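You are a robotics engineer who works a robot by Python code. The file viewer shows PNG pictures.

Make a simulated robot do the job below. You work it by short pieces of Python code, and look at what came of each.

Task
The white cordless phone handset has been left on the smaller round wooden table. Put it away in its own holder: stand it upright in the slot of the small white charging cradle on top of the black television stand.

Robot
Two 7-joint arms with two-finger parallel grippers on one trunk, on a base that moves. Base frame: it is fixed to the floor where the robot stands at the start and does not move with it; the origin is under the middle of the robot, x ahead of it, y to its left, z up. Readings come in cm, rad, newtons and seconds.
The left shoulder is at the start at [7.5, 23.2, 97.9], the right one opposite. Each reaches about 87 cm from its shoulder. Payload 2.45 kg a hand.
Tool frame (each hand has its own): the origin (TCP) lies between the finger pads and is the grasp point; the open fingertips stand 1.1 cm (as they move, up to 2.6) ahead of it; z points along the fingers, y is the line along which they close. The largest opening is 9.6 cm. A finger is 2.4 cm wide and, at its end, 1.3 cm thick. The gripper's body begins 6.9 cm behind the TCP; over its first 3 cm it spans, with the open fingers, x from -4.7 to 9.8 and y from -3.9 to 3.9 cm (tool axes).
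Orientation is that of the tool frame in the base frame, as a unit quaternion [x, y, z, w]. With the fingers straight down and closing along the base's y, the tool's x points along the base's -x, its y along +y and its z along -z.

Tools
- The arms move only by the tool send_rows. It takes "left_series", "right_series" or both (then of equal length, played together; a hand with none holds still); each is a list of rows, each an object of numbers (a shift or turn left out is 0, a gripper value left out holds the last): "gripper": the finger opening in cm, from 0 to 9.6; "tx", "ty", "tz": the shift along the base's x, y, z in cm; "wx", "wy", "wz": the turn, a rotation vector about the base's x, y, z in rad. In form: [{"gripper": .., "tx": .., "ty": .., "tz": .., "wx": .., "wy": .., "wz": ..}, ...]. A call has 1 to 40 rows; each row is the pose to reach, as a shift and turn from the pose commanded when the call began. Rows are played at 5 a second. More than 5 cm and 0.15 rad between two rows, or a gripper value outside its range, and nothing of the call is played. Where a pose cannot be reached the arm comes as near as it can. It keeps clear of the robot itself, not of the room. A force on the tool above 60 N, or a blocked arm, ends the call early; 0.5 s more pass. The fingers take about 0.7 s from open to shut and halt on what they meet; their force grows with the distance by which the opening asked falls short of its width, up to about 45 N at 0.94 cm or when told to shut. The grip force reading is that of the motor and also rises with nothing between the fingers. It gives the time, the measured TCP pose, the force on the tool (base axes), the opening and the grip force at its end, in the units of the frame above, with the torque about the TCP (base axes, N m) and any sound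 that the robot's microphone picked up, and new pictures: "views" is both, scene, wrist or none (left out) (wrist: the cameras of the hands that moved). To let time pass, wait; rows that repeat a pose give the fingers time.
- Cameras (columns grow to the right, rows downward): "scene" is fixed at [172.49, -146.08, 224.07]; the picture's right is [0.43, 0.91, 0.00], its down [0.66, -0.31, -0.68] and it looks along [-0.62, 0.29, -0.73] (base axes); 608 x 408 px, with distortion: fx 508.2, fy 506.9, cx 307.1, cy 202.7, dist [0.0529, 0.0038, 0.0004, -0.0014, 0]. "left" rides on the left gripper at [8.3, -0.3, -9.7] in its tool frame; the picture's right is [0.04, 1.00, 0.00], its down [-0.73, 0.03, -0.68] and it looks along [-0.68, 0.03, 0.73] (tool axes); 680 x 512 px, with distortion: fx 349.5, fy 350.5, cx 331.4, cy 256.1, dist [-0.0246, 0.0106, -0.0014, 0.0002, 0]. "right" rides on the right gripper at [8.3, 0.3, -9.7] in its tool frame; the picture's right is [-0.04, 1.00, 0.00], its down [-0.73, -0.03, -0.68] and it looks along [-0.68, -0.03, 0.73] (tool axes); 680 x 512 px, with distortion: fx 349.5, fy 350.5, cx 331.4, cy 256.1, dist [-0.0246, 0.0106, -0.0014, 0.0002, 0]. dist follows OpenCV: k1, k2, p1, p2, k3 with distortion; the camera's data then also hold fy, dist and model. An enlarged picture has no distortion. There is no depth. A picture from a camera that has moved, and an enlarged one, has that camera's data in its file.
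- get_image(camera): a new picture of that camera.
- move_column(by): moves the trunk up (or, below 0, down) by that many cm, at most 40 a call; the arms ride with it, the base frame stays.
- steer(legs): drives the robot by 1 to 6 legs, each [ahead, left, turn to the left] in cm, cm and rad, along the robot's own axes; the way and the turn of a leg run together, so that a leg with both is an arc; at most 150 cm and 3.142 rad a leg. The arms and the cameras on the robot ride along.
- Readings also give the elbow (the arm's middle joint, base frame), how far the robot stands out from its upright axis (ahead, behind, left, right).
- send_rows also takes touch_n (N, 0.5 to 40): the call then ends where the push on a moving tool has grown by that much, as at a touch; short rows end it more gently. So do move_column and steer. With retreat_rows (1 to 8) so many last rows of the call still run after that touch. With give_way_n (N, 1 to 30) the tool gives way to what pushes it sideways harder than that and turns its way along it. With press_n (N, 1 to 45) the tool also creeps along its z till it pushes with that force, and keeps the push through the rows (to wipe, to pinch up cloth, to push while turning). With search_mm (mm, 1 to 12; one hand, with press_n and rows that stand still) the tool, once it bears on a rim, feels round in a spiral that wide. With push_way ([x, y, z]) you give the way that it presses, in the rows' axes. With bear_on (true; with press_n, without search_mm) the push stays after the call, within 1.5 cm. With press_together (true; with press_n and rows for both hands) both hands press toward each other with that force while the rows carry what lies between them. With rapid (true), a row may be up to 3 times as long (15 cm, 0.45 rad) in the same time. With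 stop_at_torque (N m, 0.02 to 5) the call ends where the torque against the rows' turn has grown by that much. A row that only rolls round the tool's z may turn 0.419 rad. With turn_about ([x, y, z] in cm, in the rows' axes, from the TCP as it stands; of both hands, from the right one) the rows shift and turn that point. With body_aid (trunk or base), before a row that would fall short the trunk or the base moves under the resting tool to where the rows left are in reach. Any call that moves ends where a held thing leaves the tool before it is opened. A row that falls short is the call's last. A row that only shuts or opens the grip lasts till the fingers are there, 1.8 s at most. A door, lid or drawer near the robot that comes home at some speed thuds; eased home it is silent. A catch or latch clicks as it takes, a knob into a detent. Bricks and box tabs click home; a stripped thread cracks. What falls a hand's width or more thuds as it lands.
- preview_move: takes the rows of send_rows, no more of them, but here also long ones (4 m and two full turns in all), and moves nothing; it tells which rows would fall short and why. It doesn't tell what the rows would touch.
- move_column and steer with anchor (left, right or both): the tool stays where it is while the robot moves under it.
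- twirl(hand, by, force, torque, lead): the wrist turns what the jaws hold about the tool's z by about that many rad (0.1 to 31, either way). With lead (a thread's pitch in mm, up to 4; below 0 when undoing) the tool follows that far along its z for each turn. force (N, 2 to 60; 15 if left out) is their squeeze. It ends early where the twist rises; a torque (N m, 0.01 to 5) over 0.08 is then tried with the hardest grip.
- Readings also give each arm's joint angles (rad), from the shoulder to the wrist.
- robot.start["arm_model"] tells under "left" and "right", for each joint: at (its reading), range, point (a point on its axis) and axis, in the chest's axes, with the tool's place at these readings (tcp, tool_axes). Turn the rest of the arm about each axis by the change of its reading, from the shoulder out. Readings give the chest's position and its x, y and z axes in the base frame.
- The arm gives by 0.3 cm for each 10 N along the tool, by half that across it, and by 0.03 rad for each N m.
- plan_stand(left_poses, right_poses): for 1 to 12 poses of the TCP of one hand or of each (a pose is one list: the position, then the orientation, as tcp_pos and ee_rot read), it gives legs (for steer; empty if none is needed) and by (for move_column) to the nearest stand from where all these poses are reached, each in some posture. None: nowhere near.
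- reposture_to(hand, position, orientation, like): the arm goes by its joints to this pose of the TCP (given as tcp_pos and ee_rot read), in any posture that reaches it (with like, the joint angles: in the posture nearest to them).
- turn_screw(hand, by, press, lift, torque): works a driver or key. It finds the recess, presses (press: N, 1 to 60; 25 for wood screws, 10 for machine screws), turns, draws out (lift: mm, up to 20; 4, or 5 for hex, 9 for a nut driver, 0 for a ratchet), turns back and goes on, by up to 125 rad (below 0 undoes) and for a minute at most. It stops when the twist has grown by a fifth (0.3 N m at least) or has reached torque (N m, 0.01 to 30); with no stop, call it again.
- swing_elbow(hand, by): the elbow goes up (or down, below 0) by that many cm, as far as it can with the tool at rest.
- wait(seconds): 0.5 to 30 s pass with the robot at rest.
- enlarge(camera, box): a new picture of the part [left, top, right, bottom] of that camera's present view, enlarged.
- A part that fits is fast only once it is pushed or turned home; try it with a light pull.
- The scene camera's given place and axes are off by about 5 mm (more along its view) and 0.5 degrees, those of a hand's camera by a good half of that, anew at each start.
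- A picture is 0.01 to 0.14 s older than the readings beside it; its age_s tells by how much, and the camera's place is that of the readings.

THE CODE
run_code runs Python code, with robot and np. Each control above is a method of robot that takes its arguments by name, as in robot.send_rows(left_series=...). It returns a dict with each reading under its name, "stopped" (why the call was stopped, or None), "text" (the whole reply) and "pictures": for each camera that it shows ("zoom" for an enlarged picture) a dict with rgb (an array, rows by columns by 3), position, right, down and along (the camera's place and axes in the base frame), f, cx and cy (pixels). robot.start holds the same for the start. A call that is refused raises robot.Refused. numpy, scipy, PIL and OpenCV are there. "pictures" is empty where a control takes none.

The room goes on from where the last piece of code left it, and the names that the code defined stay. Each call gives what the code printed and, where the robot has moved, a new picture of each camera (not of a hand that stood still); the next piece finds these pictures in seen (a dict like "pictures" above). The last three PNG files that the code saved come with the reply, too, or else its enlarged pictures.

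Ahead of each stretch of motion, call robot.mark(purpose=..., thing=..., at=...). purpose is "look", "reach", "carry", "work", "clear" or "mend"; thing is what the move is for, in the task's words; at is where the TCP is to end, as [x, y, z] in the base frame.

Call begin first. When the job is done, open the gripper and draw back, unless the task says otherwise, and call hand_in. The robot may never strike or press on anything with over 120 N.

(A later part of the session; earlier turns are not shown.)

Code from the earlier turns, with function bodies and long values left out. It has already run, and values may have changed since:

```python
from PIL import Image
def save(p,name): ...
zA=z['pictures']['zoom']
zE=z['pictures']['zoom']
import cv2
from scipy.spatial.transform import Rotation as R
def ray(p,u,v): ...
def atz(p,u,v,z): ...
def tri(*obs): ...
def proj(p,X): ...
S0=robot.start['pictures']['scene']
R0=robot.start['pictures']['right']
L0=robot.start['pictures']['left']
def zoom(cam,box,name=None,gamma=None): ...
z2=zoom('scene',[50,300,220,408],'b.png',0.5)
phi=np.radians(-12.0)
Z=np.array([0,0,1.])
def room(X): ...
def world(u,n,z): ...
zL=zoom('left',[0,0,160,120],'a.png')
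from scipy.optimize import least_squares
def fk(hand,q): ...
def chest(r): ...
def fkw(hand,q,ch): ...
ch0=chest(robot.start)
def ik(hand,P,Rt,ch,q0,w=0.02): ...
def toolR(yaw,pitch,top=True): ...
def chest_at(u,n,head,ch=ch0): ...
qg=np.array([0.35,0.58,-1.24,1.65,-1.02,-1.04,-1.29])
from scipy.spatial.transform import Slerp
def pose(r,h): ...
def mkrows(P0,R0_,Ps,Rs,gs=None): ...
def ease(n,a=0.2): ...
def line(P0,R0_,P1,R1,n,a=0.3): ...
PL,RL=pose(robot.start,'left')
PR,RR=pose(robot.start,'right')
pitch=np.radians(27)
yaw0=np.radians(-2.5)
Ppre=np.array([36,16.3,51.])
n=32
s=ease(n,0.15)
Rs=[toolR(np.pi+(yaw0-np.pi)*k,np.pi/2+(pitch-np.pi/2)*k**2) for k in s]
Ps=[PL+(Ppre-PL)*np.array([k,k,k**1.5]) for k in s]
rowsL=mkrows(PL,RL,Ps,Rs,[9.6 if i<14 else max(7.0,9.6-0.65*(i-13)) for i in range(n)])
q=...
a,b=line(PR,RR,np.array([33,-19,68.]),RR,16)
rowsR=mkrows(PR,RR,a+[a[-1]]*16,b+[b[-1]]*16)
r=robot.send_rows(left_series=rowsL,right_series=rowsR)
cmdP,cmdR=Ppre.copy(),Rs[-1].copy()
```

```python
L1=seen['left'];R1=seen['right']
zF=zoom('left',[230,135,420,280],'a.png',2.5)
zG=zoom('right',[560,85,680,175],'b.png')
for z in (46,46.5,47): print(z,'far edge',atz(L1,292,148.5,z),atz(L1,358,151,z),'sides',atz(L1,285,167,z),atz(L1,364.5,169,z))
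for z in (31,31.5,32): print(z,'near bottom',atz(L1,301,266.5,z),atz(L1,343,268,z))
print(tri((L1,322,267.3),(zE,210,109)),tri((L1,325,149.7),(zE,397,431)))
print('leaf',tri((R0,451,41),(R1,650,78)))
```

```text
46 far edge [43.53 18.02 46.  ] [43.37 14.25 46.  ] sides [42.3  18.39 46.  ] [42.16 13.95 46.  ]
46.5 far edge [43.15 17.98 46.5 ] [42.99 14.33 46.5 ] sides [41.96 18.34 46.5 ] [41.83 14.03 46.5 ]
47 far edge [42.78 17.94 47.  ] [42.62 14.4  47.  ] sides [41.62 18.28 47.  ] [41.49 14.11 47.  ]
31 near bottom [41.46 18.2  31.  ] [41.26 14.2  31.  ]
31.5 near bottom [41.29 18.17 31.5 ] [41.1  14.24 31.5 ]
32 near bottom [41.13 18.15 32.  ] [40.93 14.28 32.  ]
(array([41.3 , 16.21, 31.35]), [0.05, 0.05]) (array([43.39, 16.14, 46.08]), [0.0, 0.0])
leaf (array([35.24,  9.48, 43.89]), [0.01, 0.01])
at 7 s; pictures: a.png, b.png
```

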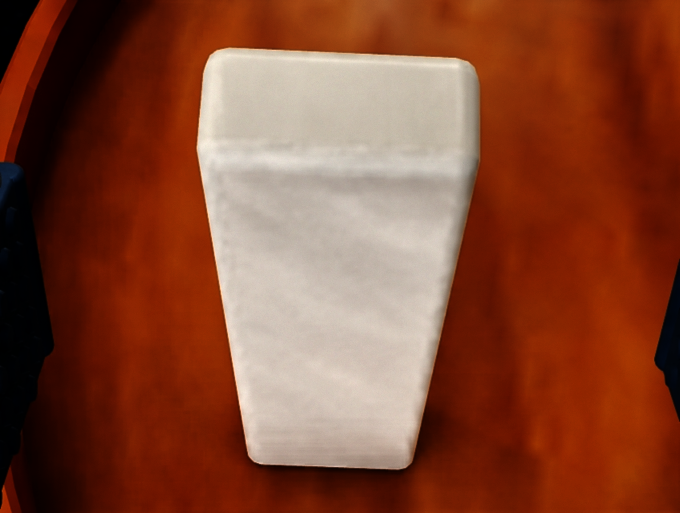

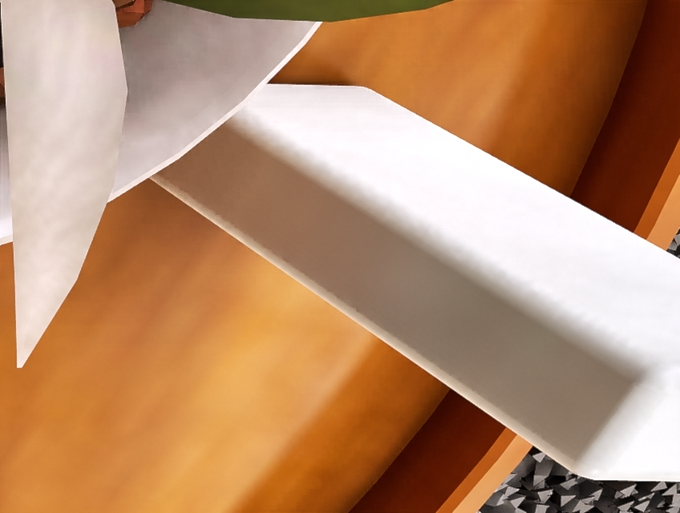

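```python
def go(P,Rm=None,n=None,g=None,extra=(),**kw):
    global cmdP,cmdR
    P=np.array(P,float); Rm=cmdR if Rm is None else Rm
    if n is None: n=int(max(3,np.linalg.norm(P-cmdP)/2.2+2,R.from_matrix(Rm@cmdR.T).magnitude()/0.09+1))
    a,b=line(cmdP,cmdR,P,Rm,n)
    rows=mkrows(cmdP,cmdR,a,b,None if g is None else [g]*n)
    for e in extra: rows.append(dict(rows[-1],gripper=e))
    r=robot.send_rows(left_series=rows,**kw)
    if r['stopped'] is None: cmdP,cmdR=P.copy(),Rm.copy()
    else: cmdP,cmdR=pose(r,'left')
    return r
def brief(r):
    for k in ('stopped','time_s','left_tcp_pos','left_ee_rot','left_force','left_torque','left_opening','left_grip_force','left_joint angles','left_elbow','right_tcp_pos','right_elbow','robot x, y, heading','stands out','chest position'): print(k,r.get(k))
robot.mark(purpose='reach',thing='white cordless phone handset',at=[42.35,16.18,42.7])
r=go([42.4,16.18,42.7],n=9,extra=(4.9,3.4,3.4))
brief(r); rg_=r
```

```text
stopped None
time_s 10.6
left_tcp_pos [42.34, 16.24, 42.74]
left_ee_rot [0.854, -0.019, 0.519, 0.01]
left_force [0.1, 0.1, 0.4]
left_torque [0.05, 0.01, -0.02]
left_opening 4.43
left_grip_force 39.0
left_joint angles [0.867, 0.607, -1.951, 1.627, -0.731, -1.292, -0.976]
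left_elbow [23.3, 40.44, 72.72]
right_tcp_pos [32.96, -19.09, 67.99]
right_elbow [25.7, -50.16, 86.58]
robot x, y, heading [-0.43, 0.02, 0.002]
stands out [45.2, 27.5, 48.3, 57.0]
chest position [6.06, 0.04, 99.32]
at 11 s; pictures: scene, left
```

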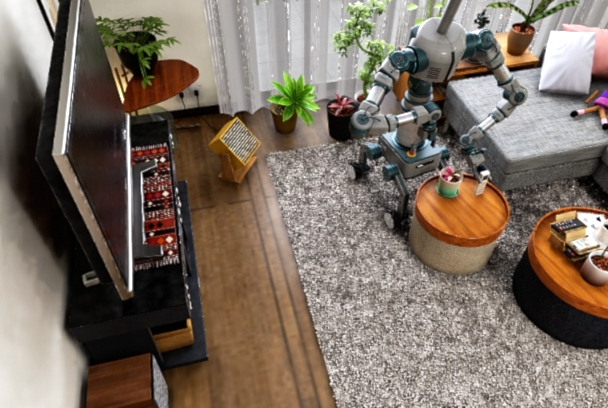

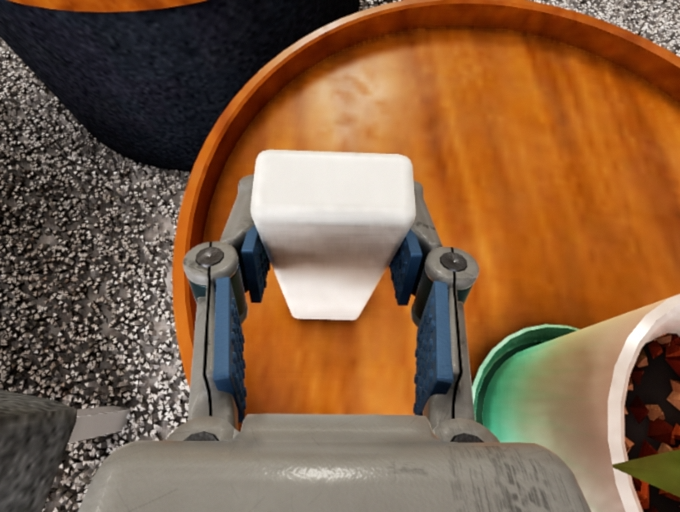

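```python
L2=seen['left']; zH=zoom('left',[200,130,460,340])
Pg,Rg=pose(rg_,'left')
print('in grasp: bottom',atz(L2,296,318.5,31.35),atz(L2,354,320.5,31.35),'top far',atz(L2,267,150,46.1),atz(L2,402,154,46.1))
S=seen['scene']
zz=zoom('scene',[300,70,520,220],'a.png')
def topview(p,z=0,x=(-120,220),y=(-220,100),sc=2.5):
    xs=np.arange(x[0],x[1],1/sc); ys=np.arange(y[1],y[0],-1/sc)
    X,Y=np.meshgrid(xs,ys); P=np.stack([X.ravel(),Y.ravel(),np.full(X.size,z)],1)
    Q=P-p['position']; d=Q@p['along']; a=Q@p['right']/d; b=Q@p['down']/d; r2=a*a+b*b
    k=p.get('dist',np.zeros(5)); f=1+k[0]*r2+k[1]*r2*r2
    u=p['cx']+p['f']*a*f; v=p['cy']+p.get('fy',p['f'])*b*f; u[d<1]=-1
    im=cv2.remap(p['rgb'],u.reshape(X.shape).astype(np.float32),v.reshape(X.shape).astype(np.float32),cv2.INTER_LINEAR)
    return im
def px(P,x0=-120,y1=100,sc=2.5): return (int((P[0]-x0)*sc),int((y1-P[1])*sc))
im=topview(S0); im2=topview(R1); m=im.sum(2)==0; im[m]=im2[m]
for x in range(-100,220,50):
    cv2.line(im,px((x,100)),px((x,-220)),(0,255,255),1); cv2.putText(im,str(x),px((x,-215)),0,0.5,(255,255,0),1)
for y in range(-200,100,50):
    cv2.line(im,px((-120,y)),px((220,y)),(0,255,255),1); cv2.putText(im,str(y),px((-118,y)),0,0.5,(255,255,0),1)
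TV0=im.copy(); Image.fromarray(im).save('b.png')
print('speaker low',room(atz(z2,420,325,0)))
qg=np.array(rg_['left_joint angles'])
for (u,n,h) in ((107,-96,-140),(106,-96,-150),(108,-96,-160),(108,-93,-180)):
    ch=chest_at(u,n,phi+np.radians(h)); q=qg
    print(u,n,h)
    for P in (world(95,-152,72),world(86,-164,71),world(63.3,-164,68),world(63.3,-164,62)):
        q,e=ik('left',P,toolR(phi+np.pi,pitch),ch,q)
        pts=fkw('left',q,ch)[2]
        print('   ',round(e,2),q,'sh',room(pts[1]),'el',room(pts[3]),'wr',room(pts[5]))
```

```text
in grasp: bottom [41.36 18.33 31.35] [41.15 14.51 31.35] top far [43.52 18.23 46.1 ] [43.37 14.41 46.1 ]
speaker low [  90.2 -145.5    0. ]
107 -96 -140
    0.0 [ 1.72  1.72 -2.03  2.14 -0.31  0.18 -1.68] sh [ 115.8 -118.9   97.9] el [ 139.9 -143.5   96.9] wr [ 113.4 -152.    81.4]
    0.0 [ 1.68  1.35 -1.9   1.63 -0.13  0.35 -1.7 ] sh [ 115.8 -118.9   97.9] el [ 129.1 -150.6   95.3] wr [ 104.4 -164.    80.4]
    0.0 [ 1.62  0.7  -1.86  1.05 -0.06  0.3  -1.59] sh [ 115.8 -118.9   97.9] el [ 107.7 -151.7   91.1] wr [  81.7 -164.    77.4]
    0.0 [ 1.46  0.62 -1.74  0.87 -0.03  0.37 -1.73] sh [ 115.8 -118.9   97.9] el [ 105.9 -149.8   86.4] wr [  81.7 -164.    71.4]
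106 -96 -150
    0.0 [ 1.82  2.07 -2.13  2.18 -0.42  0.3  -1.65] sh [ 110.7 -120.1   97.9] el [ 138.7 -140.1   96.6] wr [ 113.4 -152.    81.4]
    0.0 [ 1.94  1.66 -2.19  1.72 -0.09  0.38 -1.78] sh [ 110.7 -120.1   97.9] el [ 128.1 -149.7   96.1] wr [ 104.4 -164.    80.4]
    0.0 [ 1.62  1.03 -1.88  1.29  0.13  0.23 -1.79] sh [ 110.7 -120.1   97.9] el [ 107.8 -154.    92.7] wr [  81.7 -164.    77.4]
    0.0 [ 1.4   0.95 -1.71  1.13  0.18  0.29 -1.94] sh [ 110.7 -120.1   97.9] el [ 106.4 -152.8   88.1] wr [  81.7 -164.    71.4]
108 -96 -160
    0.0 [ 0.41  2.09 -1.45  2.18 -1.84 -0.84 -0.01] sh [ 108.4 -120.5   97.9] el [ 120.7 -149.3  112.2] wr [ 113.4 -152.    81.4]
    0.0 [ 0.27  1.9  -1.01  1.75 -2.09 -0.65  0.47] sh [ 108.4 -120.5   97.9] el [ 118.3 -152.4  106.5] wr [ 104.4 -164.    80.4]
    0.0 [ 0.65  1.1  -0.5   1.37 -1.27  0.44 -0.81] sh [ 108.4 -120.5   97.9] el [ 110.4 -151.7   83.4] wr [  81.7 -164.    77.4]
    0.0 [ 0.61  0.96 -0.43  1.22 -1.21  0.46 -1.04] sh [ 108.4 -120.5   97.9] el [ 108.9 -149.5   79.4] wr [  81.7 -164.    71.4]
108 -93 -180
    0.0 [ 0.26  2.03 -1.98  1.97 -1.75 -1.48  0.02] sh [ 100.  -116.2   97.9] el [ 101.2 -148.2  110.5] wr [ 113.4 -152.    81.4]
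    0.0 [ 0.28  1.96 -1.7   1.57 -1.76 -1.26  0.41] sh [ 100.  -116.2   97.9] el [ 100.6 -149.1  108.2] wr [ 104.4 -164.    80.4]
    0.0 [ 0.45  1.72 -1.13  1.36 -2.1  -0.56  0.68] sh [ 100.  -116.2   97.9] el [  99.1 -150.5  100.4] wr [  81.7 -164.    77.4]
    0.0 [ 0.45  1.56 -1.14  1.22 -2.14 -0.59  0.65] sh [ 100.  -116.2   97.9] el [  98.2 -150.5   95. ] wr [  81.7 -164.    71.4]
at 11 s; pictures: a.png, b.png
```

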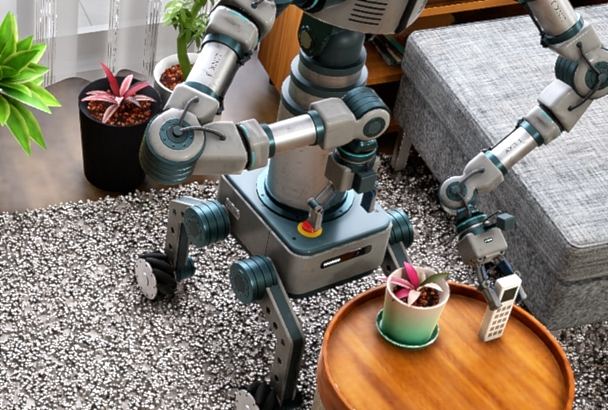

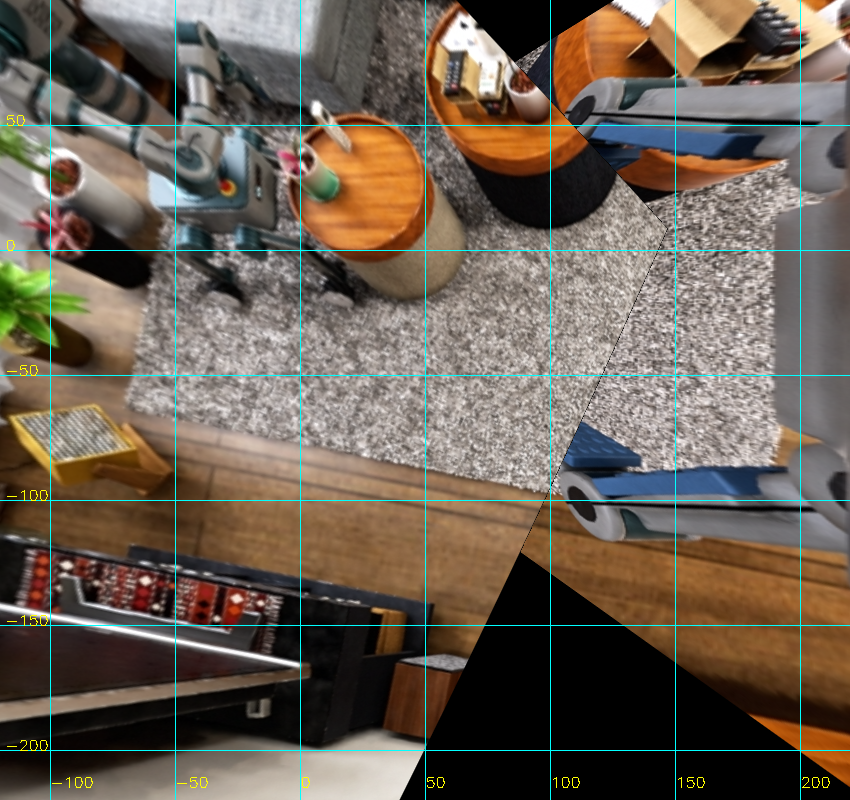

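```python
def rel(P,st):  # world point -> robot coordinates at stand st=(x,y,h)
    return R.from_rotvec([0,0,-st[2]]).apply(np.array(P)-[st[0],st[1],0])
stand=np.r_[world(108,-96,0)[:2],phi+np.radians(-140)]
Rc=toolR(np.radians(-40),pitch)
Pc=np.array([47,29,72.])
n=17; s=ease(n,0.25)
k2=np.clip((s-0.15)/0.85,0,1)**1.5
Ps=[cmdP+(Pc-cmdP)*np.array([b,b,a]) for a,b in zip(s,k2)]
Rs=[toolR(yaw0+(np.radians(-40)-yaw0)*b,pitch) for b in k2]
rows_lift=mkrows(cmdP,cmdR,Ps,Rs)
more=[rel(world(*p),stand) for p in ((86,-164,71),(63.3,-164,68),(63.3,-164,61),(60,-166,60))]
print(more)
print(robot.preview_move(left_series=mkrows(cmdP,cmdR,Ps+more,Rs+[Rc]*4))['text'])
```

```text
[array([60.56, 37.95, 71.  ]), array([77.95, 23.36, 68.  ]), array([77.95, 23.36, 61.  ]), array([81.77, 22.77, 60.  ])]
left hand would fall short: row 21 (row 21: the arm is stretched; short by 1.4 cm and 0.0 rad; the last pose is in reach with the trunk moved by -10.0 cm; with body_aid the robot looks for a place from which the rows are in reach)
at 11 s; pictures: scene
```

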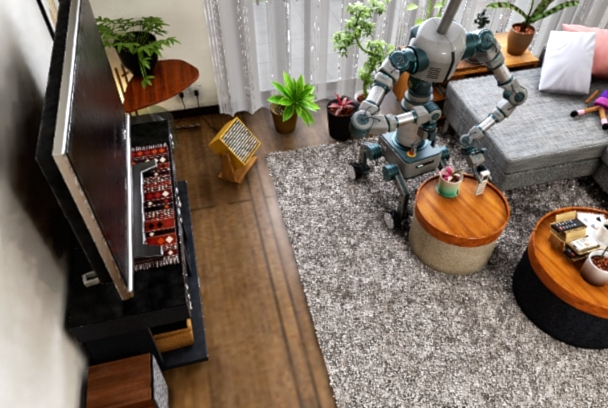

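```python
stand=np.r_[world(105,-98.5,0)[:2],phi+np.radians(-145)]
Pc=np.array([43,32,73.])
Ps=[cmdP+(Pc-cmdP)*np.array([b,b,a]) for a,b in zip(s,k2)]
Rs=[toolR(yaw0+(np.radians(-35)-yaw0)*b,pitch) for b in k2]
robot.mark(purpose='carry',thing='white cordless phone handset',at=[float(v) for v in world(63.3,-164,62).round(1)])
r=robot.send_rows(left_series=mkrows(cmdP,cmdR,Ps,Rs)); brief(r)
cmdP,cmdR=Pc.copy(),Rs[-1].copy()
print(stand)
```

```text
stopped stopped in row 10 (left hand): the held thing left the tool; the commanded pose is now the measured one
time_s 12.8
left_tcp_pos [42.5, 21.14, 59.29]
left_ee_rot [0.849, -0.095, 0.517, 0.057]
left_force [-1.1, 0.2, -0.8]
left_torque [-0.01, -0.04, 0.0]
left_opening 3.37
left_grip_force 0.0
left_joint angles [1.147, 1.068, -1.997, 2.236, -0.684, -1.134, -1.232]
left_elbow [21.59, 51.9, 85.17]
right_tcp_pos [32.94, -19.04, 68.02]
right_elbow [25.67, -50.0, 86.22]
robot x, y, heading [-0.43, 0.02, 0.002]
stands out [45.9, 27.5, 59.3, 57.0]
chest position [6.01, 0.05, 99.35]
[  82.23 -118.18   -2.74]
at 13 s; pictures: scene, left
```

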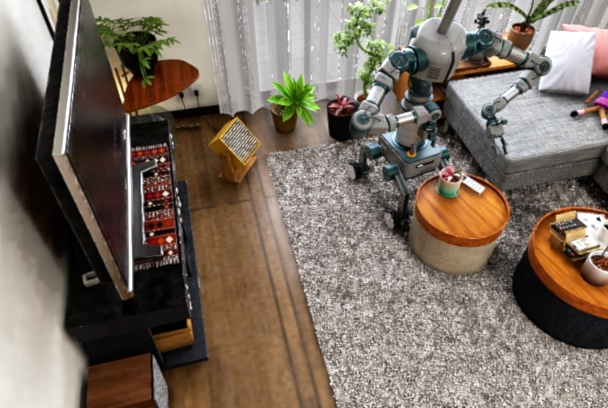

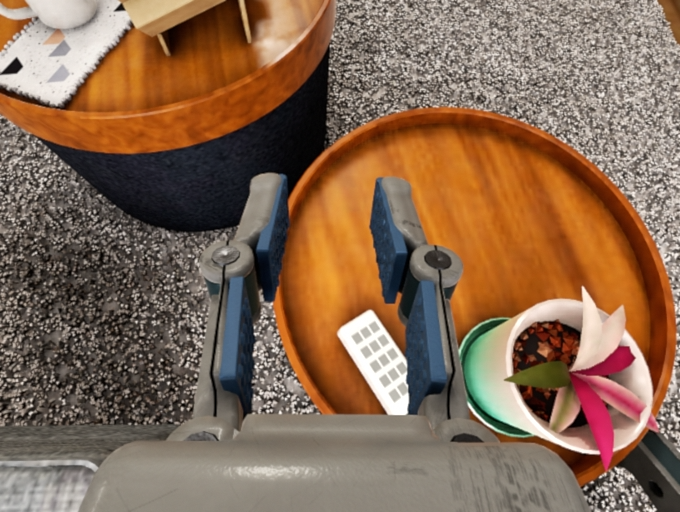

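```python
print(r['text'])
cmdP,cmdR=pose(r,'left')
L3=seen['left']; R3=robot.get_image(camera='right')['pictures']['right']; save(R3,'c.png')
zA2=zoom('scene',[420,140,520,220],'a.png')
zI=zoom('left',[290,280,490,430],'b.png',1.6)
```

```text
time_s: 12.8
left_tcp_pos: [42.5, 21.14, 59.29]
left_ee_rot: [0.849, -0.095, 0.517, 0.057]
left_force: [-1.1, 0.2, -0.8]
left_torque: [-0.01, -0.04, 0.0]
left_opening: 3.37
left_grip_force: 0.0
left_joint angles: [1.147, 1.068, -1.997, 2.236, -0.684, -1.134, -1.232]
left_elbow: [21.59, 51.9, 85.17]
right_tcp_pos: [32.94, -19.04, 68.02]
right_ee_rot: [0.0, 1.0, -0.001, -0.001]
right_force: [0.3, 0.4, -0.5]
right_torque: [0.02, -0.01, -0.01]
right_opening: 9.59
right_grip_force: 0.2
right_joint angles: [1.244, 0.977, -1.339, 2.475, -1.986, 1.656, -1.702]
right_elbow: [25.67, -50.0, 86.22]
left joints allow a turn about the tool's z of: [1.92, -6.283]
trunk travel left (down, up): [-15.1, 41.6]
robot x, y, heading: [-0.43, 0.02, 0.002]
stands out: [45.9, 27.5, 59.3, 57.0]
chest position: [6.01, 0.05, 99.35]
chest axes: [[0.963, -0.0003, -0.2694], [0.0002, 1.0, -0.0005], [0.2694, 0.0004, 0.963]]
heard: thud
stopped in row 10 (left hand): the held thing left the tool; the commanded pose is now the measured one
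at 13 s; pictures: c.png, a.png, b.png
```

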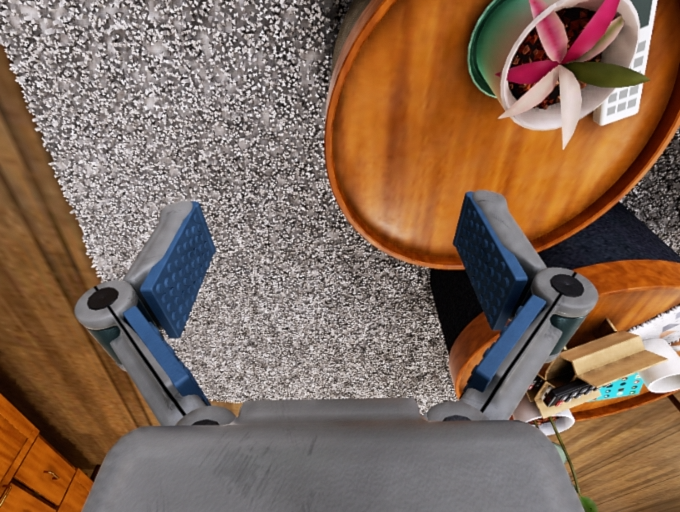

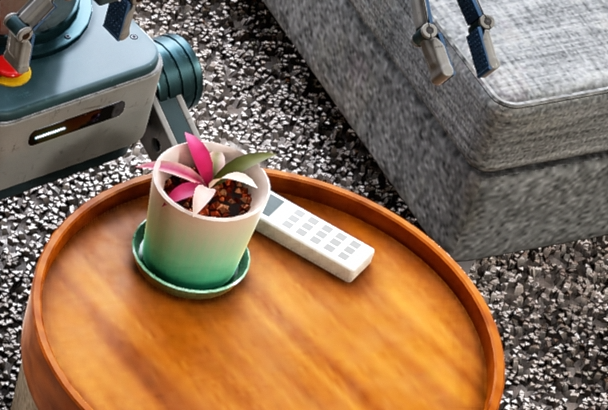

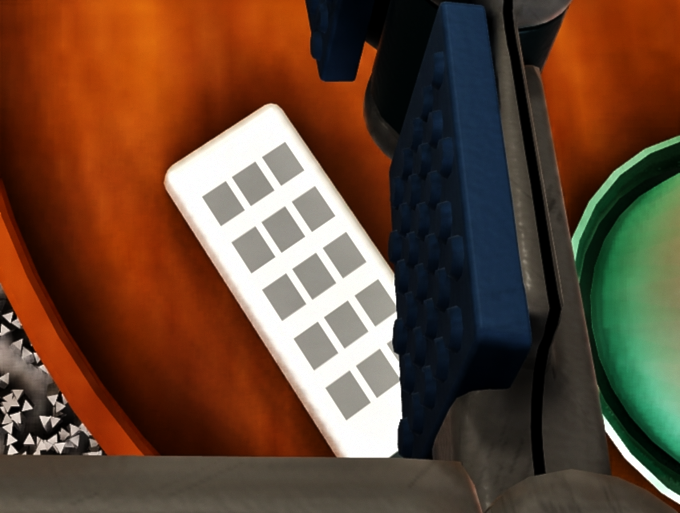

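```python
zt=33.4
for nm,(u,v) in dict(c1=(164,176),c2=(275,101),e1=(336,455),e2=(392,275),k1=(253,182),k5=(378,372)).items(): print(nm,atz(zI,u,v,zt))
zJ=zoom('right',[460,0,680,165],'a.png',1.3)
print('R3',atz(R3,601,125,zt),atz(R3,638,113,zt),atz(R3,657,0,zt))
print('saucer',[atz(L3,u,v,33) for u,v in ((460,352),(473,328),(508,318),(475,410),(505,435))])
for z in (40,41,42,43):
    a=np.array([atz(L3,u,v,z) for u,v in ((504,365),(525,312),(565,298),(630,332),(653,395),(600,455),(535,430))])
    b=np.array([atz(R3,u,v,z) for u,v in ((501,85),(520,35),(545,130),(640,35),(612,93))])
    for c in (a,b):
        s_=least_squares(lambda p:np.linalg.norm(c[:,:2]-p[:2],axis=1)-p[2],[35,2,6]); print(z,s_.x,end=' ')
    print()
print('leaf green',tri((L3,504,380),(R3,650,78)),'white',tri((L3,583,286),(R3,564,150)))
a=np.array([atz(L3,u,v,33.3) for u,v in ((274,300),(430,108),(560,138),(676,310),(322,413),(340,140))]+[atz(R0,u,v,33.3) for u,v in ((577,40),(117,50),(345,284))])
s_=least_squares(lambda p:np.linalg.norm(a[:,:2]-p[:2],axis=1)-p[2],[45,2,22]); print(s_.x,s_.fun)
zoom('scene',[465,85,555,165],'b.png')
```

```text
c1 [42.38 19.42 33.4 ]
c2 [44.   15.41 33.4 ]
e1 [33.52 16.17 33.4 ]
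e2 [38.06 13.16 33.4 ]
k1 [41.64 16.71 33.4 ]
k5 [35.45 14.34 33.4 ]
R3 [43.96 15.17 33.4 ] [42.59 19.13 33.4 ] [30.95 14.65 33.4 ]
saucer [array([37.72,  7.13, 33.  ]), array([39.86,  4.89, 33.  ]), array([40.11,  0.63, 33.  ]), array([31.95,  7.45, 33.  ]), array([29.12,  5.24, 33.  ])]
40 [34.02  0.25  6.52] 40 [35.17  3.98  6.24] 
41 [34.14  0.97  6.31] 41 [34.89  3.38  6.07] 
42 [34.26  1.69  6.09] 42 [34.62  2.77  5.91] 
43 [34.38  2.41  5.88] 43 [34.34  2.17  5.74] 
leaf green (array([35.13,  9.15, 44.31]), [0.02, 0.02]) white (array([40.3 ,  2.36, 47.05]), [0.01, 0.01])
[46.44  2.49 23.2 ] [-0.04 -0.06  0.3   0.05  0.07 -0.07  0.08 -0.23 -0.08]
at 13 s; pictures: a.png, b.png
```

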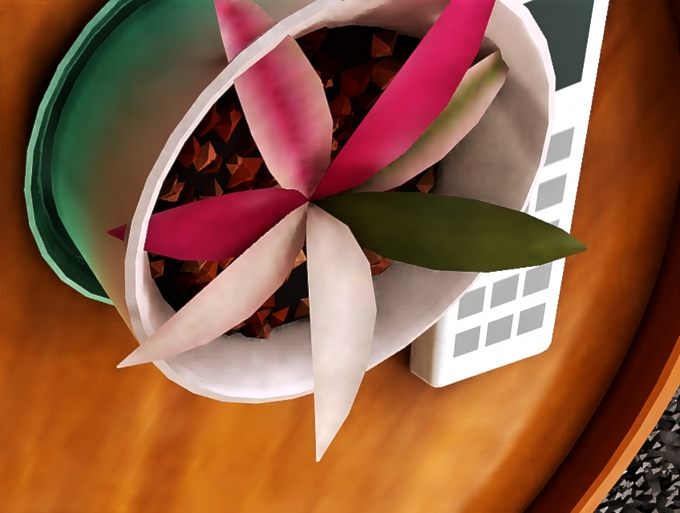

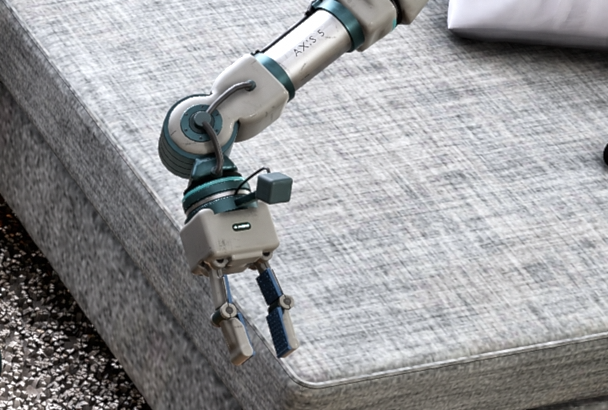

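```python
ya=np.radians(20.8); d=np.array([np.cos(ya),np.sin(ya),0]); l=np.array([-d[1],d[0],0]); B=np.array([43.25,17.38,0])
th=np.radians(15)
Rgr=toolR(np.pi+ya,np.pi/2+th); Pgr=B-8.6*d+34.15*Z
Ppre=B-5*d+0.6*l+41*Z
y1=np.arctan2(cmdR[1,2],cmdR[0,2]); p1=np.arcsin(-cmdR[2,2]); print(np.degrees([y1,p1]),Rgr,Pgr)
n=36; s=ease(n,0.12)
Rs=[toolR(y1+(np.pi+ya-y1)*k,p1+(np.pi/2+th-p1)*k) for k in s]
Ps=[cmdP+(Ppre-cmdP)*np.array([k**3,k**4,k**2.5]) for k in s]
print('max step',max(R.from_matrix(a@b.T).magnitude() for a,b in zip(Rs[1:],Rs[:-1])))
rows_m=mkrows(cmdP,cmdR,Ps,Rs,[6.2]*n)
ch=chest(r); q=np.array(r['left_joint angles'])
for i,(P,Rm) in enumerate(zip(Ps+[Pgr],Rs+[Rgr])):
    q,e=ik('left',P,Rm,ch,q)
    if i%4==0: pts=fkw('left',q,ch)[2]; print(i,round(e,2),q,P,'el',pts[3],'wr',pts[5],'cam',P+Rm@[9,0,-9.7])
print(robot.preview_move(left_series=mkrows(cmdP,cmdR,Ps+[Pgr],Rs+[Rgr]))['text'])
```

```text
[-12.68  27.33] [[-0.9  -0.36  0.24]
 [-0.34  0.93  0.09]
 [-0.26 -0.   -0.97]] [35.21 14.33 34.15]
max step 0.12504966056735659
0 0.0 [ 1.16  1.08 -1.99  2.26 -0.65 -1.14 -1.25] [42.5  21.14 59.29] el [21.32 51.98 85.29] wr [24.58 24.92 68.86] cam [38.17 22.05 71.76]
4 0.0 [ 1.13  0.93 -1.88  2.3  -0.33 -1.51 -1.26] [42.5  21.14 59.25] el [24.19 48.86 82.35] wr [25.53 19.21 70.89] cam [39.58 20.81 72.15]
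8 0.0 [ 1.06  0.75 -1.63  2.22  0.06 -1.88 -1.1 ] [42.46 21.13 58.89] el [26.85 44.14 78.74] wr [30.07 12.95 73.27] cam [41.88 20.74 72.11]
12 0.0 [ 1.09  0.64 -1.48  2.07  0.45 -2.01 -0.76] [42.33 21.07 58.04] el [29.   41.28 78.11] wr [36.31 10.49 74.73] cam [43.1  22.43 71.18]
16 0.0 [ 1.02  0.62 -1.29  1.93  0.69 -2.   -0.45] [42.07 20.9  56.54] el [28.33 40.61 76.83] wr [41.64 11.75 75.07] cam [42.25 24.67 69.23]
20 0.0 [ 0.89  0.63 -1.08  1.86  0.79 -1.9  -0.13] [41.63 20.52 54.3 ] el [25.64 41.12 74.87] wr [44.04 15.17 74.12] cam [39.22 25.88 66.16]
24 0.0 [ 0.72  0.65 -0.93  1.87  0.77 -1.72  0.23] [40.95 19.8  51.22] el [21.59 41.97 72.8 ] wr [42.82 18.29 71.75] cam [34.86 24.69 61.9 ]
28 0.0 [ 0.52  0.63 -0.83  1.89  0.57 -1.53  0.64] [39.99 18.58 47.22] el [16.67 41.47 70.27] wr [38.89 18.81 67.85] cam [30.68 20.54 56.41]
32 0.0 [ 0.35  0.51 -0.79  1.84  0.22 -1.41  1.08] [38.76 16.79 42.47] el [12.05 37.89 67.15] wr [34.43 15.73 62.64] cam [28.19 14.2  50.  ]
36 0.0 [ 0.26  0.38 -0.85  1.6  -0.   -1.22  1.26] [35.21 14.33 34.15] el [ 9.35 33.74 65.21] wr [30.21 12.43 54.11] cam [24.74 10.35 41.19]
every row is in reach
at 13 s; pictures: scene
```

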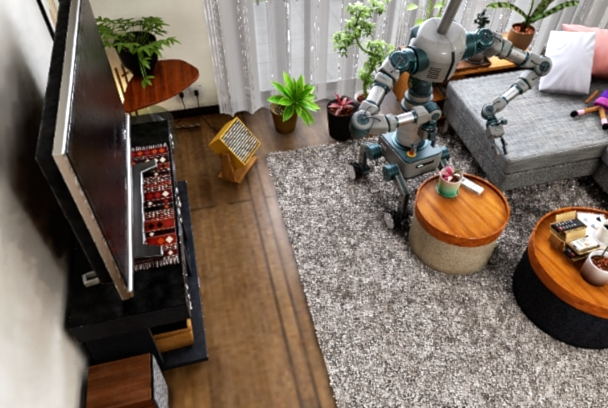

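```python
robot.mark(purpose='mend',thing='white cordless phone handset',at=[float(v) for v in Pgr.round(1)])
r=robot.send_rows(left_series=rows_m); brief(r)
if r['stopped'] is None: cmdP,cmdR=Ppre.copy(),Rgr.copy()
else: cmdP,cmdR=pose(r,'left')
L4=robot.get_image(camera='left')['pictures']['left']
def draw(p,polys,name,col=(255,0,0)):
    im=p['rgb'].copy()
    for poly in polys:
        uv=proj(p,poly); cv2.polylines(im,[np.round(uv*16).astype(np.int32)],True,col,1,cv2.LINE_AA,4)
    Image.fromarray(im).save(name)
draw(L4,[[B+2.2*l+33.3*Z,B-2.2*l+33.3*Z,B-2.2*l-12*d+33.3*Z,B+2.2*l-12*d+33.3*Z]],'a.png')
zoom('scene',[425,130,515,205],'b.png')
```

```text
stopped None
time_s 20.4
left_tcp_pos [38.3, 16.05, 41.06]
left_ee_rot [-0.178, 0.976, 0.023, 0.126]
left_force [-0.5, 0.6, 0.5]
left_torque [0.0, -0.02, -0.01]
left_opening 6.21
left_grip_force 0.1
left_joint angles [0.524, 0.583, -1.11, 1.777, 0.227, -1.335, 1.454]
left_elbow [16.47, 39.63, 69.13]
right_tcp_pos [32.96, -19.09, 67.99]
right_elbow [25.67, -50.0, 86.22]
robot x, y, heading [-0.43, 0.02, 0.002]
stands out [41.5, 27.5, 47.5, 57.0]
chest position [6.03, -0.04, 99.27]
at 20 s; pictures: scene, left, a.png, b.png
```

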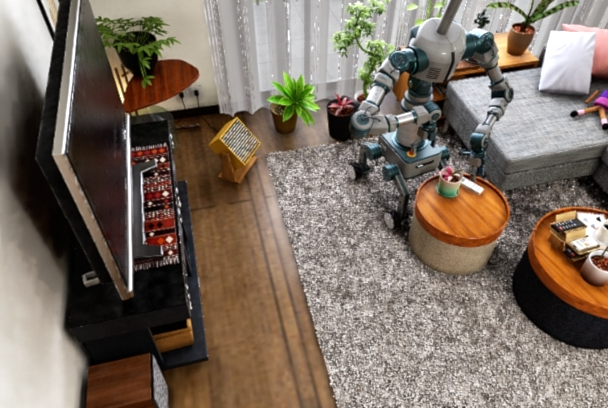

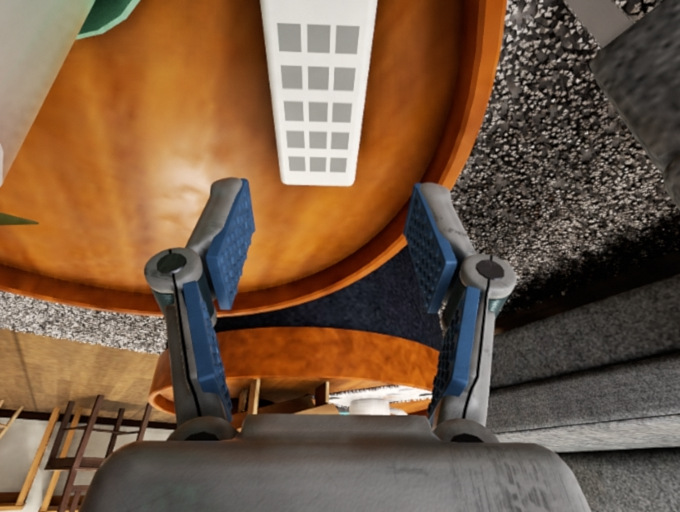

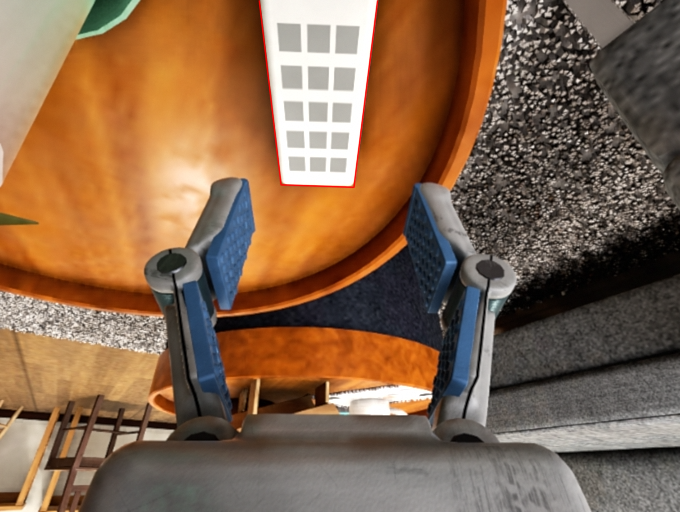

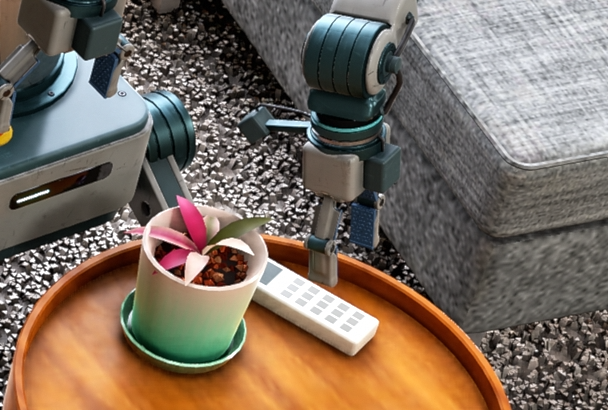

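```python
Pgr=B-8.6*d+34.05*Z+np.array([0.03,0.05,0])
robot.mark(purpose='mend',thing='white cordless phone handset',at=[float(v) for v in Pgr.round(1)])
r=go(Pgr,n=8,touch_n=5); brief(r)
if r['stopped'] is None:
    r=robot.send_rows(left_series=[dict(gripper=4.8),dict(gripper=0),dict(gripper=0)]); brief(r); rg_=r
zoom('scene',[425,130,515,205],'b.png')
```

```text
stopped None
time_s 24.0
left_tcp_pos [35.09, 14.39, 34.16]
left_ee_rot [-0.177, 0.976, 0.023, 0.126]
left_force [0.7, 1.1, 0.4]
left_torque [0.0, -0.04, -0.01]
left_opening 6.21
left_grip_force 0.1
left_joint angles [0.461, 0.485, -1.166, 1.564, 0.112, -1.178, 1.508]
left_elbow [14.72, 36.51, 67.25]
right_tcp_pos [32.95, -19.1, 67.98]
right_elbow [25.67, -50.0, 86.22]
robot x, y, heading [-0.43, 0.02, 0.002]
stands out [38.3, 27.5, 44.6, 57.0]
chest position [5.94, -0.02, 99.37]
stopped None
time_s 25.4
left_tcp_pos [35.09, 14.41, 34.17]
left_ee_rot [-0.181, 0.975, 0.022, 0.127]
left_force [0.4, 0.1, 0.3]
left_torque [-0.01, 0.09, 0.0]
left_opening 4.39
left_grip_force 44.1
left_joint angles [0.457, 0.485, -1.162, 1.566, 0.108, -1.178, 1.513]
left_elbow [14.28, 36.84, 66.9]
right_tcp_pos [32.96, -19.1, 67.99]
right_elbow [25.67, -50.0, 86.22]
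robot x, y, heading [-0.43, 0.02, 0.002]
stands out [38.1, 27.5, 44.6, 57.1]
chest position [5.94, -0.02, 99.38]
at 25 s; pictures: scene, left, b.png
```

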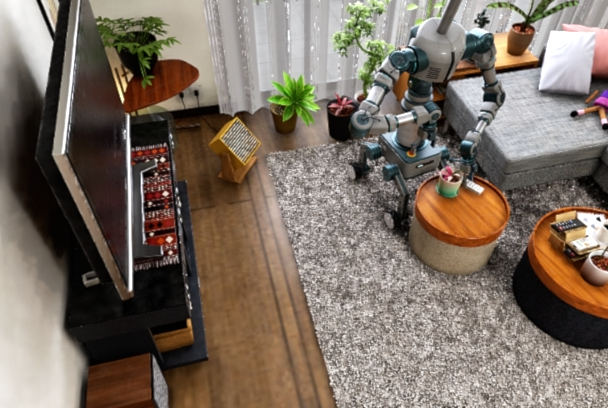

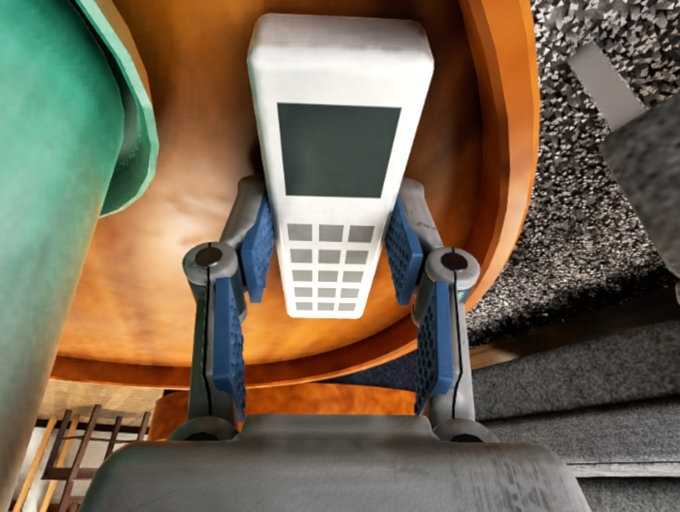

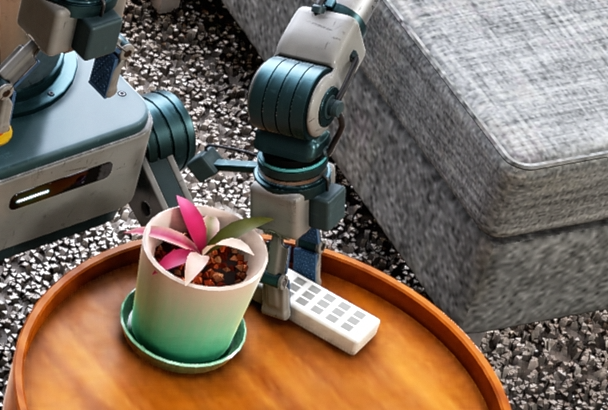

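```python
L5=seen['left']; Pg,Rg=pose(rg_,'left')
H_R=Rg.T@np.stack([Z,l,-d],1)   # handset axes (face normal, width, up) in the tool frame
H_b=Rg.T@(B+32.25*Z-Pg)          # bottom centre in the tool frame
print(H_R,np.linalg.det(H_R),H_b)
for z in (33.2,33.4): print(z,atz(L5,289,317,z),atz(L5,360,318,z),'screen',atz(L5,277,102,z),atz(L5,402,107,z),'key',atz(L5,323.5,306.5,z),atz(L4,318,164,z),atz(L5,330.5,233,z),atz(L4,318.5,39,z))
robot.mark(purpose='carry',thing='white cordless phone handset',at=[float(v) for v in world(65,-164,60).round(1)])
r=go([42,18,50],n=14); brief(r)
L6=robot.get_image(camera='left')['pictures']['left']
def slip(a,b):
    out=[]
    for (x0,y0,x1,y1) in ((268,90,412,205),(290,265,365,314)):
        A=cv2.cvtColor(a['rgb'],cv2.COLOR_RGB2GRAY);Bq=cv2.cvtColor(b['rgb'],cv2.COLOR_RGB2GRAY)
        m=cv2.matchTemplate(Bq[y0-15:y1+15,x0-15:x1+15],A[y0:y1,x0:x1],cv2.TM_CCOEFF_NORMED)
        _,v,_,loc=cv2.minMaxLoc(m); out.append((loc[0]-15,loc[1]-15,round(v,2)))
    return out
print(slip(L5,L6))
```

```text
[[-0.26 -0.    0.97]
 [-0.    1.    0.  ]
 [-0.97 -0.   -0.26]] 1.0 [-7.9  -0.15  4.08]
33.2 [44.77 15.65 33.2 ] [43.08 19.62 33.2 ] screen [31.14 11.07 33.2 ] [29.96 14.13 33.2 ] key [42.46 16.98 33.2 ] [41.72 16.85 33.2 ] [35.85 14.59 33.2 ] [35.45 14.45 33.2 ]
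33.4 [44.3  15.52 33.4 ] [42.66 19.39 33.4 ] screen [31.   11.05 33.4 ] [29.85 14.03 33.4 ] key [42.05 16.82 33.4 ] [41.54 16.78 33.4 ] [35.6  14.49 33.4 ] [35.36 14.42 33.4 ]
stopped None
time_s 28.6
left_tcp_pos [42.13, 17.98, 50.05]
left_ee_rot [-0.181, 0.975, 0.022, 0.128]
left_force [0.4, 0.7, -1.1]
left_torque [0.02, 0.03, 0.0]
left_opening 4.39
left_grip_force 44.5
left_joint angles [0.625, 0.67, -1.023, 1.972, 0.386, -1.518, 1.407]
left_elbow [18.89, 42.33, 71.74]
right_tcp_pos [32.97, -19.08, 67.99]
right_elbow [25.67, -50.0, 86.22]
robot x, y, heading [-0.43, 0.02, 0.002]
stands out [45.0, 27.5, 50.2, 57.0]
chest position [6.15, -0.05, 99.35]
[(0, 0, 1.0), (0, 0, 0.99)]
at 29 s; pictures: scene, left
```

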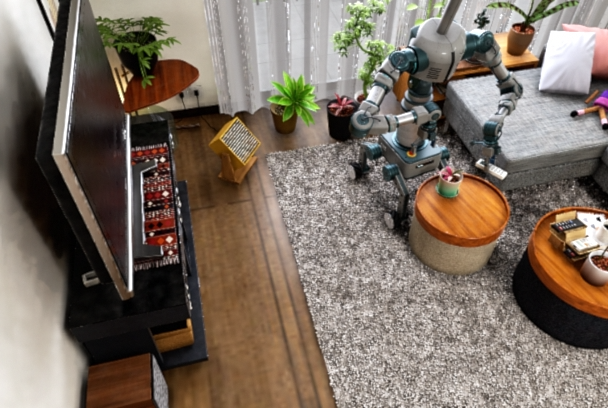

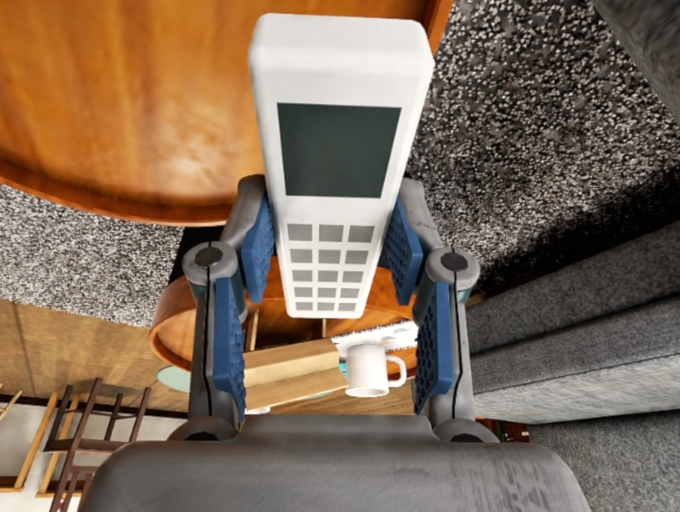

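```python
zK=zoom('left',[190,90,490,330],'a.png')
g=cv2.cvtColor(zK['rgb'],cv2.COLOR_RGB2GRAY)
def quads(g,th,amin=150):
    big=cv2.resize(g,None,fx=4,fy=4,interpolation=cv2.INTER_CUBIC)
    cs,_=cv2.findContours((big<th).astype(np.uint8),cv2.RETR_LIST,cv2.CHAIN_APPROX_NONE); out=[]
    for c in cs:
        a=cv2.contourArea(c)/16
        if a<amin or a>70000: continue
        ap=cv2.approxPolyDP(c,0.04*cv2.arcLength(c,True),True)
        if len(ap)==4 and cv2.contourArea(ap)/16>0.8*a:
            M=cv2.moments(c); out.append((((M['m10']/M['m00'])-1.5)/4,((M['m01']/M['m00'])-1.5)/4,a))
    return out
for th_ in (185,200): print(th_,np.array(quads(g,th_)))
Rc=toolR(np.radians(-35),th); Pc=np.array([43,32,70.])
more=[rel(world(*p),stand) for p in ((86,-164,68),(75,-164,67),(65,-164,65),(65,-164,59))]
for name,y2,n in (('cw',-35,38),('ccw',325,26)):
    s=ease(n,0.12); ys=np.pi+ya
    Rs=[toolR(ys+(np.radians(y2)-ys)*k,np.pi/2+th-np.pi/2*k**1.5) for k in s]
    Ps=[cmdP+(Pc-cmdP)*k for k in s]
    print(name,'max step',max(R.from_matrix(a@b.T).magnitude() for a,b in zip(Rs[1:],Rs[:-1])))
    q=np.array(r['left_joint angles'])
    for i,(P,Rm) in enumerate(zip(Ps+more,Rs+[Rc]*4)):
        q,e=ik('left',P,Rm,ch,q)
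        if i%5==0 or i>=n-1: pts=fkw('left',q,ch)[2]; print(i,round(e,2),q,P,'el',pts[3],'wr',pts[5])
    print(robot.preview_move(left_series=mkrows(cmdP,cmdR,Ps[1::2]+more,Rs[1::2]+[Rc]*4))['text'])
```

```text
185 [[   24.81   484.11   172.84]
 [  353.96   462.24   528.41]
 [  309.17   461.41   545.72]
 [  263.1    460.63   547.28]
 [  359.68   432.74   732.84]
 [  311.29   431.77   742.09]
 [  261.39   430.79   744.25]
 [  366.25   398.23   955.88]
 [  313.7    397.05   958.97]
 [  259.44   395.9    952.31]
 [  374.32   356.48  1317.19]
 [  316.59   355.21  1299.41]
 [  257.2    353.83  1287.5 ]
 [  383.98   307.17  1835.19]
 [  319.98   305.49  1794.34]
 [  254.12   303.63  1803.38]
 [  128.44   168.04  1461.09]
 [  109.03   122.12   197.66]
 [  133.91   114.41   231.56]
 [   65.11    80.41   217.12]
 [  331.22   125.96 46202.84]]
200 [[  354.04   462.27   567.25]
 [  309.16   461.44   579.09]
 [  263.08   460.62   581.94]
 [  359.67   432.75   764.09]
 [  311.26   431.79   772.62]
 [  261.39   430.81   777.38]
 [  366.27   398.21   989.22]
 [  313.71   397.05   991.84]
 [  259.42   395.9    989.12]
 [  374.35   356.45  1354.22]
 [  316.57   355.2   1335.94]
 [  257.16   353.82  1328.09]
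 [  320.01   305.48  1836.53]
 [  254.09   303.64  1848.38]
 [  331.21   125.94 46372.66]]
cw max step 0.13991065405954287
0 0.0 [ 0.64  0.68 -1.02  1.99  0.4  -1.53  1.39] [42.   18.05 50.07] el [19.25 42.56 72.06] wr [36.99 16.22 70.03]
5 0.0 [ 0.73  0.81 -1.06  2.04  0.62 -1.42  0.96] [42.11 19.56 52.23] el [20.17 46.15 75.71] wr [37.96 19.97 72.47]
10 0.0 [ 0.9   0.88 -1.12  2.01  0.92 -1.46  0.3 ] [42.26 21.65 55.22] el [22.73 47.84 79.46] wr [41.44 22.36 75.86]
15 0.0 [ 1.08  0.86 -1.24  2.01  0.99 -1.67 -0.25] [42.41 23.75 58.21] el [25.93 47.29 81.79] wr [43.16 20.72 78.64]
20 0.0 [ 1.22  0.88 -1.43  2.14  0.8  -1.8  -0.7 ] [42.56 25.84 61.19] el [27.47 47.53 84.18] wr [39.67 18.4  80.26]
25 0.0 [ 1.3   1.03 -1.66  2.38  0.36 -1.7  -1.13] [42.71 27.93 64.18] el [24.69 50.96 87.3 ] wr [31.93 20.77 80.29]
30 0.0 [ 1.27  1.41 -1.84  2.47 -0.29 -1.06 -1.4 ] [42.86 30.02 67.17] el [14.07 56.5  92.82] wr [25.61 30.51 78.54]
35 0.0 [ 1.26  1.63 -1.85  2.22 -1.58 -0.43 -0.46] [42.99 31.82 69.74] el [ 7.81 57.5  96.75] wr [26.19 42.28 75.69]
37 0.0 [ 1.25  1.63 -1.84  2.18 -1.81 -0.45 -0.25] [43. 32. 70.] el [ 7.8  57.5  96.79] wr [26.65 43.45 75.34]
38 0.0 [ 1.45  1.46 -1.91  1.65 -2.41 -0.56  0.54] [53.13 42.76 68.  ] el [13.19 56.87 94.53] wr [36.78 54.21 73.35]
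39 0.0 [ 1.44  1.2  -1.83  1.51 -2.3  -0.43  0.49] [62.14 36.45 67.  ] el [21.06 54.05 91.4 ] wr [45.79 47.9  72.35]
40 0.0 [ 1.44  0.92 -1.81  1.24 -2.27 -0.41  0.54] [70.34 30.71 65.  ] el [28.57 48.59 88.38] wr [53.99 42.16 70.35]
41 0.0 [ 1.33  0.8  -1.81  1.03 -2.27 -0.53  0.53] [70.34 30.71 59.  ] el [29.81 45.74 84.73] wr [53.99 42.16 64.35]
every row is in reach
ccw max step 0.13662252429928873
0 0.0 [ 0.64  0.67 -1.01  1.99  0.4  -1.55  1.41] [42.01 18.1  50.14] el [19.22 42.43 71.95] wr [37.05 16.13 70.11]
5 0.0 [ 0.62  0.67 -0.81  2.01  0.59 -1.73  1.67] [42.19 20.72 53.88] el [19.23 42.58 72.07] wr [40.33 18.87 74.38]
10 0.0 [ 0.54  0.7  -0.48  2.    0.92 -1.78  1.95] [42.41 23.78 58.25] el [17.37 44.04 72.43] wr [43.39 26.81 78.67]
15 0.0 [ 0.3   0.7  -0.04  2.02  1.22 -1.64  2.16] [42.63 26.84 62.62] el [11.45 45.16 71.78] wr [40.97 37.08 80.49]
20 0.0 [ 0.02  0.48  0.4   2.11  1.37 -1.39  2.24] [42.85 29.89 66.99] el [ 2.88 40.1  68.32] wr [32.76 43.61 78.7 ]
25 0.0 [-0.08  0.21  0.58  2.18  1.44 -1.15  2.16] [43. 32. 70.] el [-1.41 31.84 65.8 ] wr [26.65 43.45 75.34]
26 0.0 [ 0.26  0.42  0.56  1.65  1.54 -1.22  1.99] [53.13 42.76 68.  ] el [ 9.79 38.51 67.2 ] wr [36.78 54.2  73.34]
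27 0.0 [ 0.48  0.34  0.37  1.51  1.37 -1.11  2.01] [62.14 36.45 67.  ] el [16.89 35.58 67.22] wr [45.79 47.89 72.34]
28 0.0 [ 0.69  0.25  0.24  1.24  1.28 -0.99  1.92] [70.34 30.71 65.  ] el [23.8  32.16 68.97] wr [53.98 42.16 70.34]
29 0.0 [ 0.71  0.21  0.28  1.03  1.36 -0.97  1.69] [70.34 30.71 59.  ] el [24.47 31.23 69.07] wr [53.98 42.16 64.34]
every row is in reach
at 29 s; pictures: scene, a.png
```

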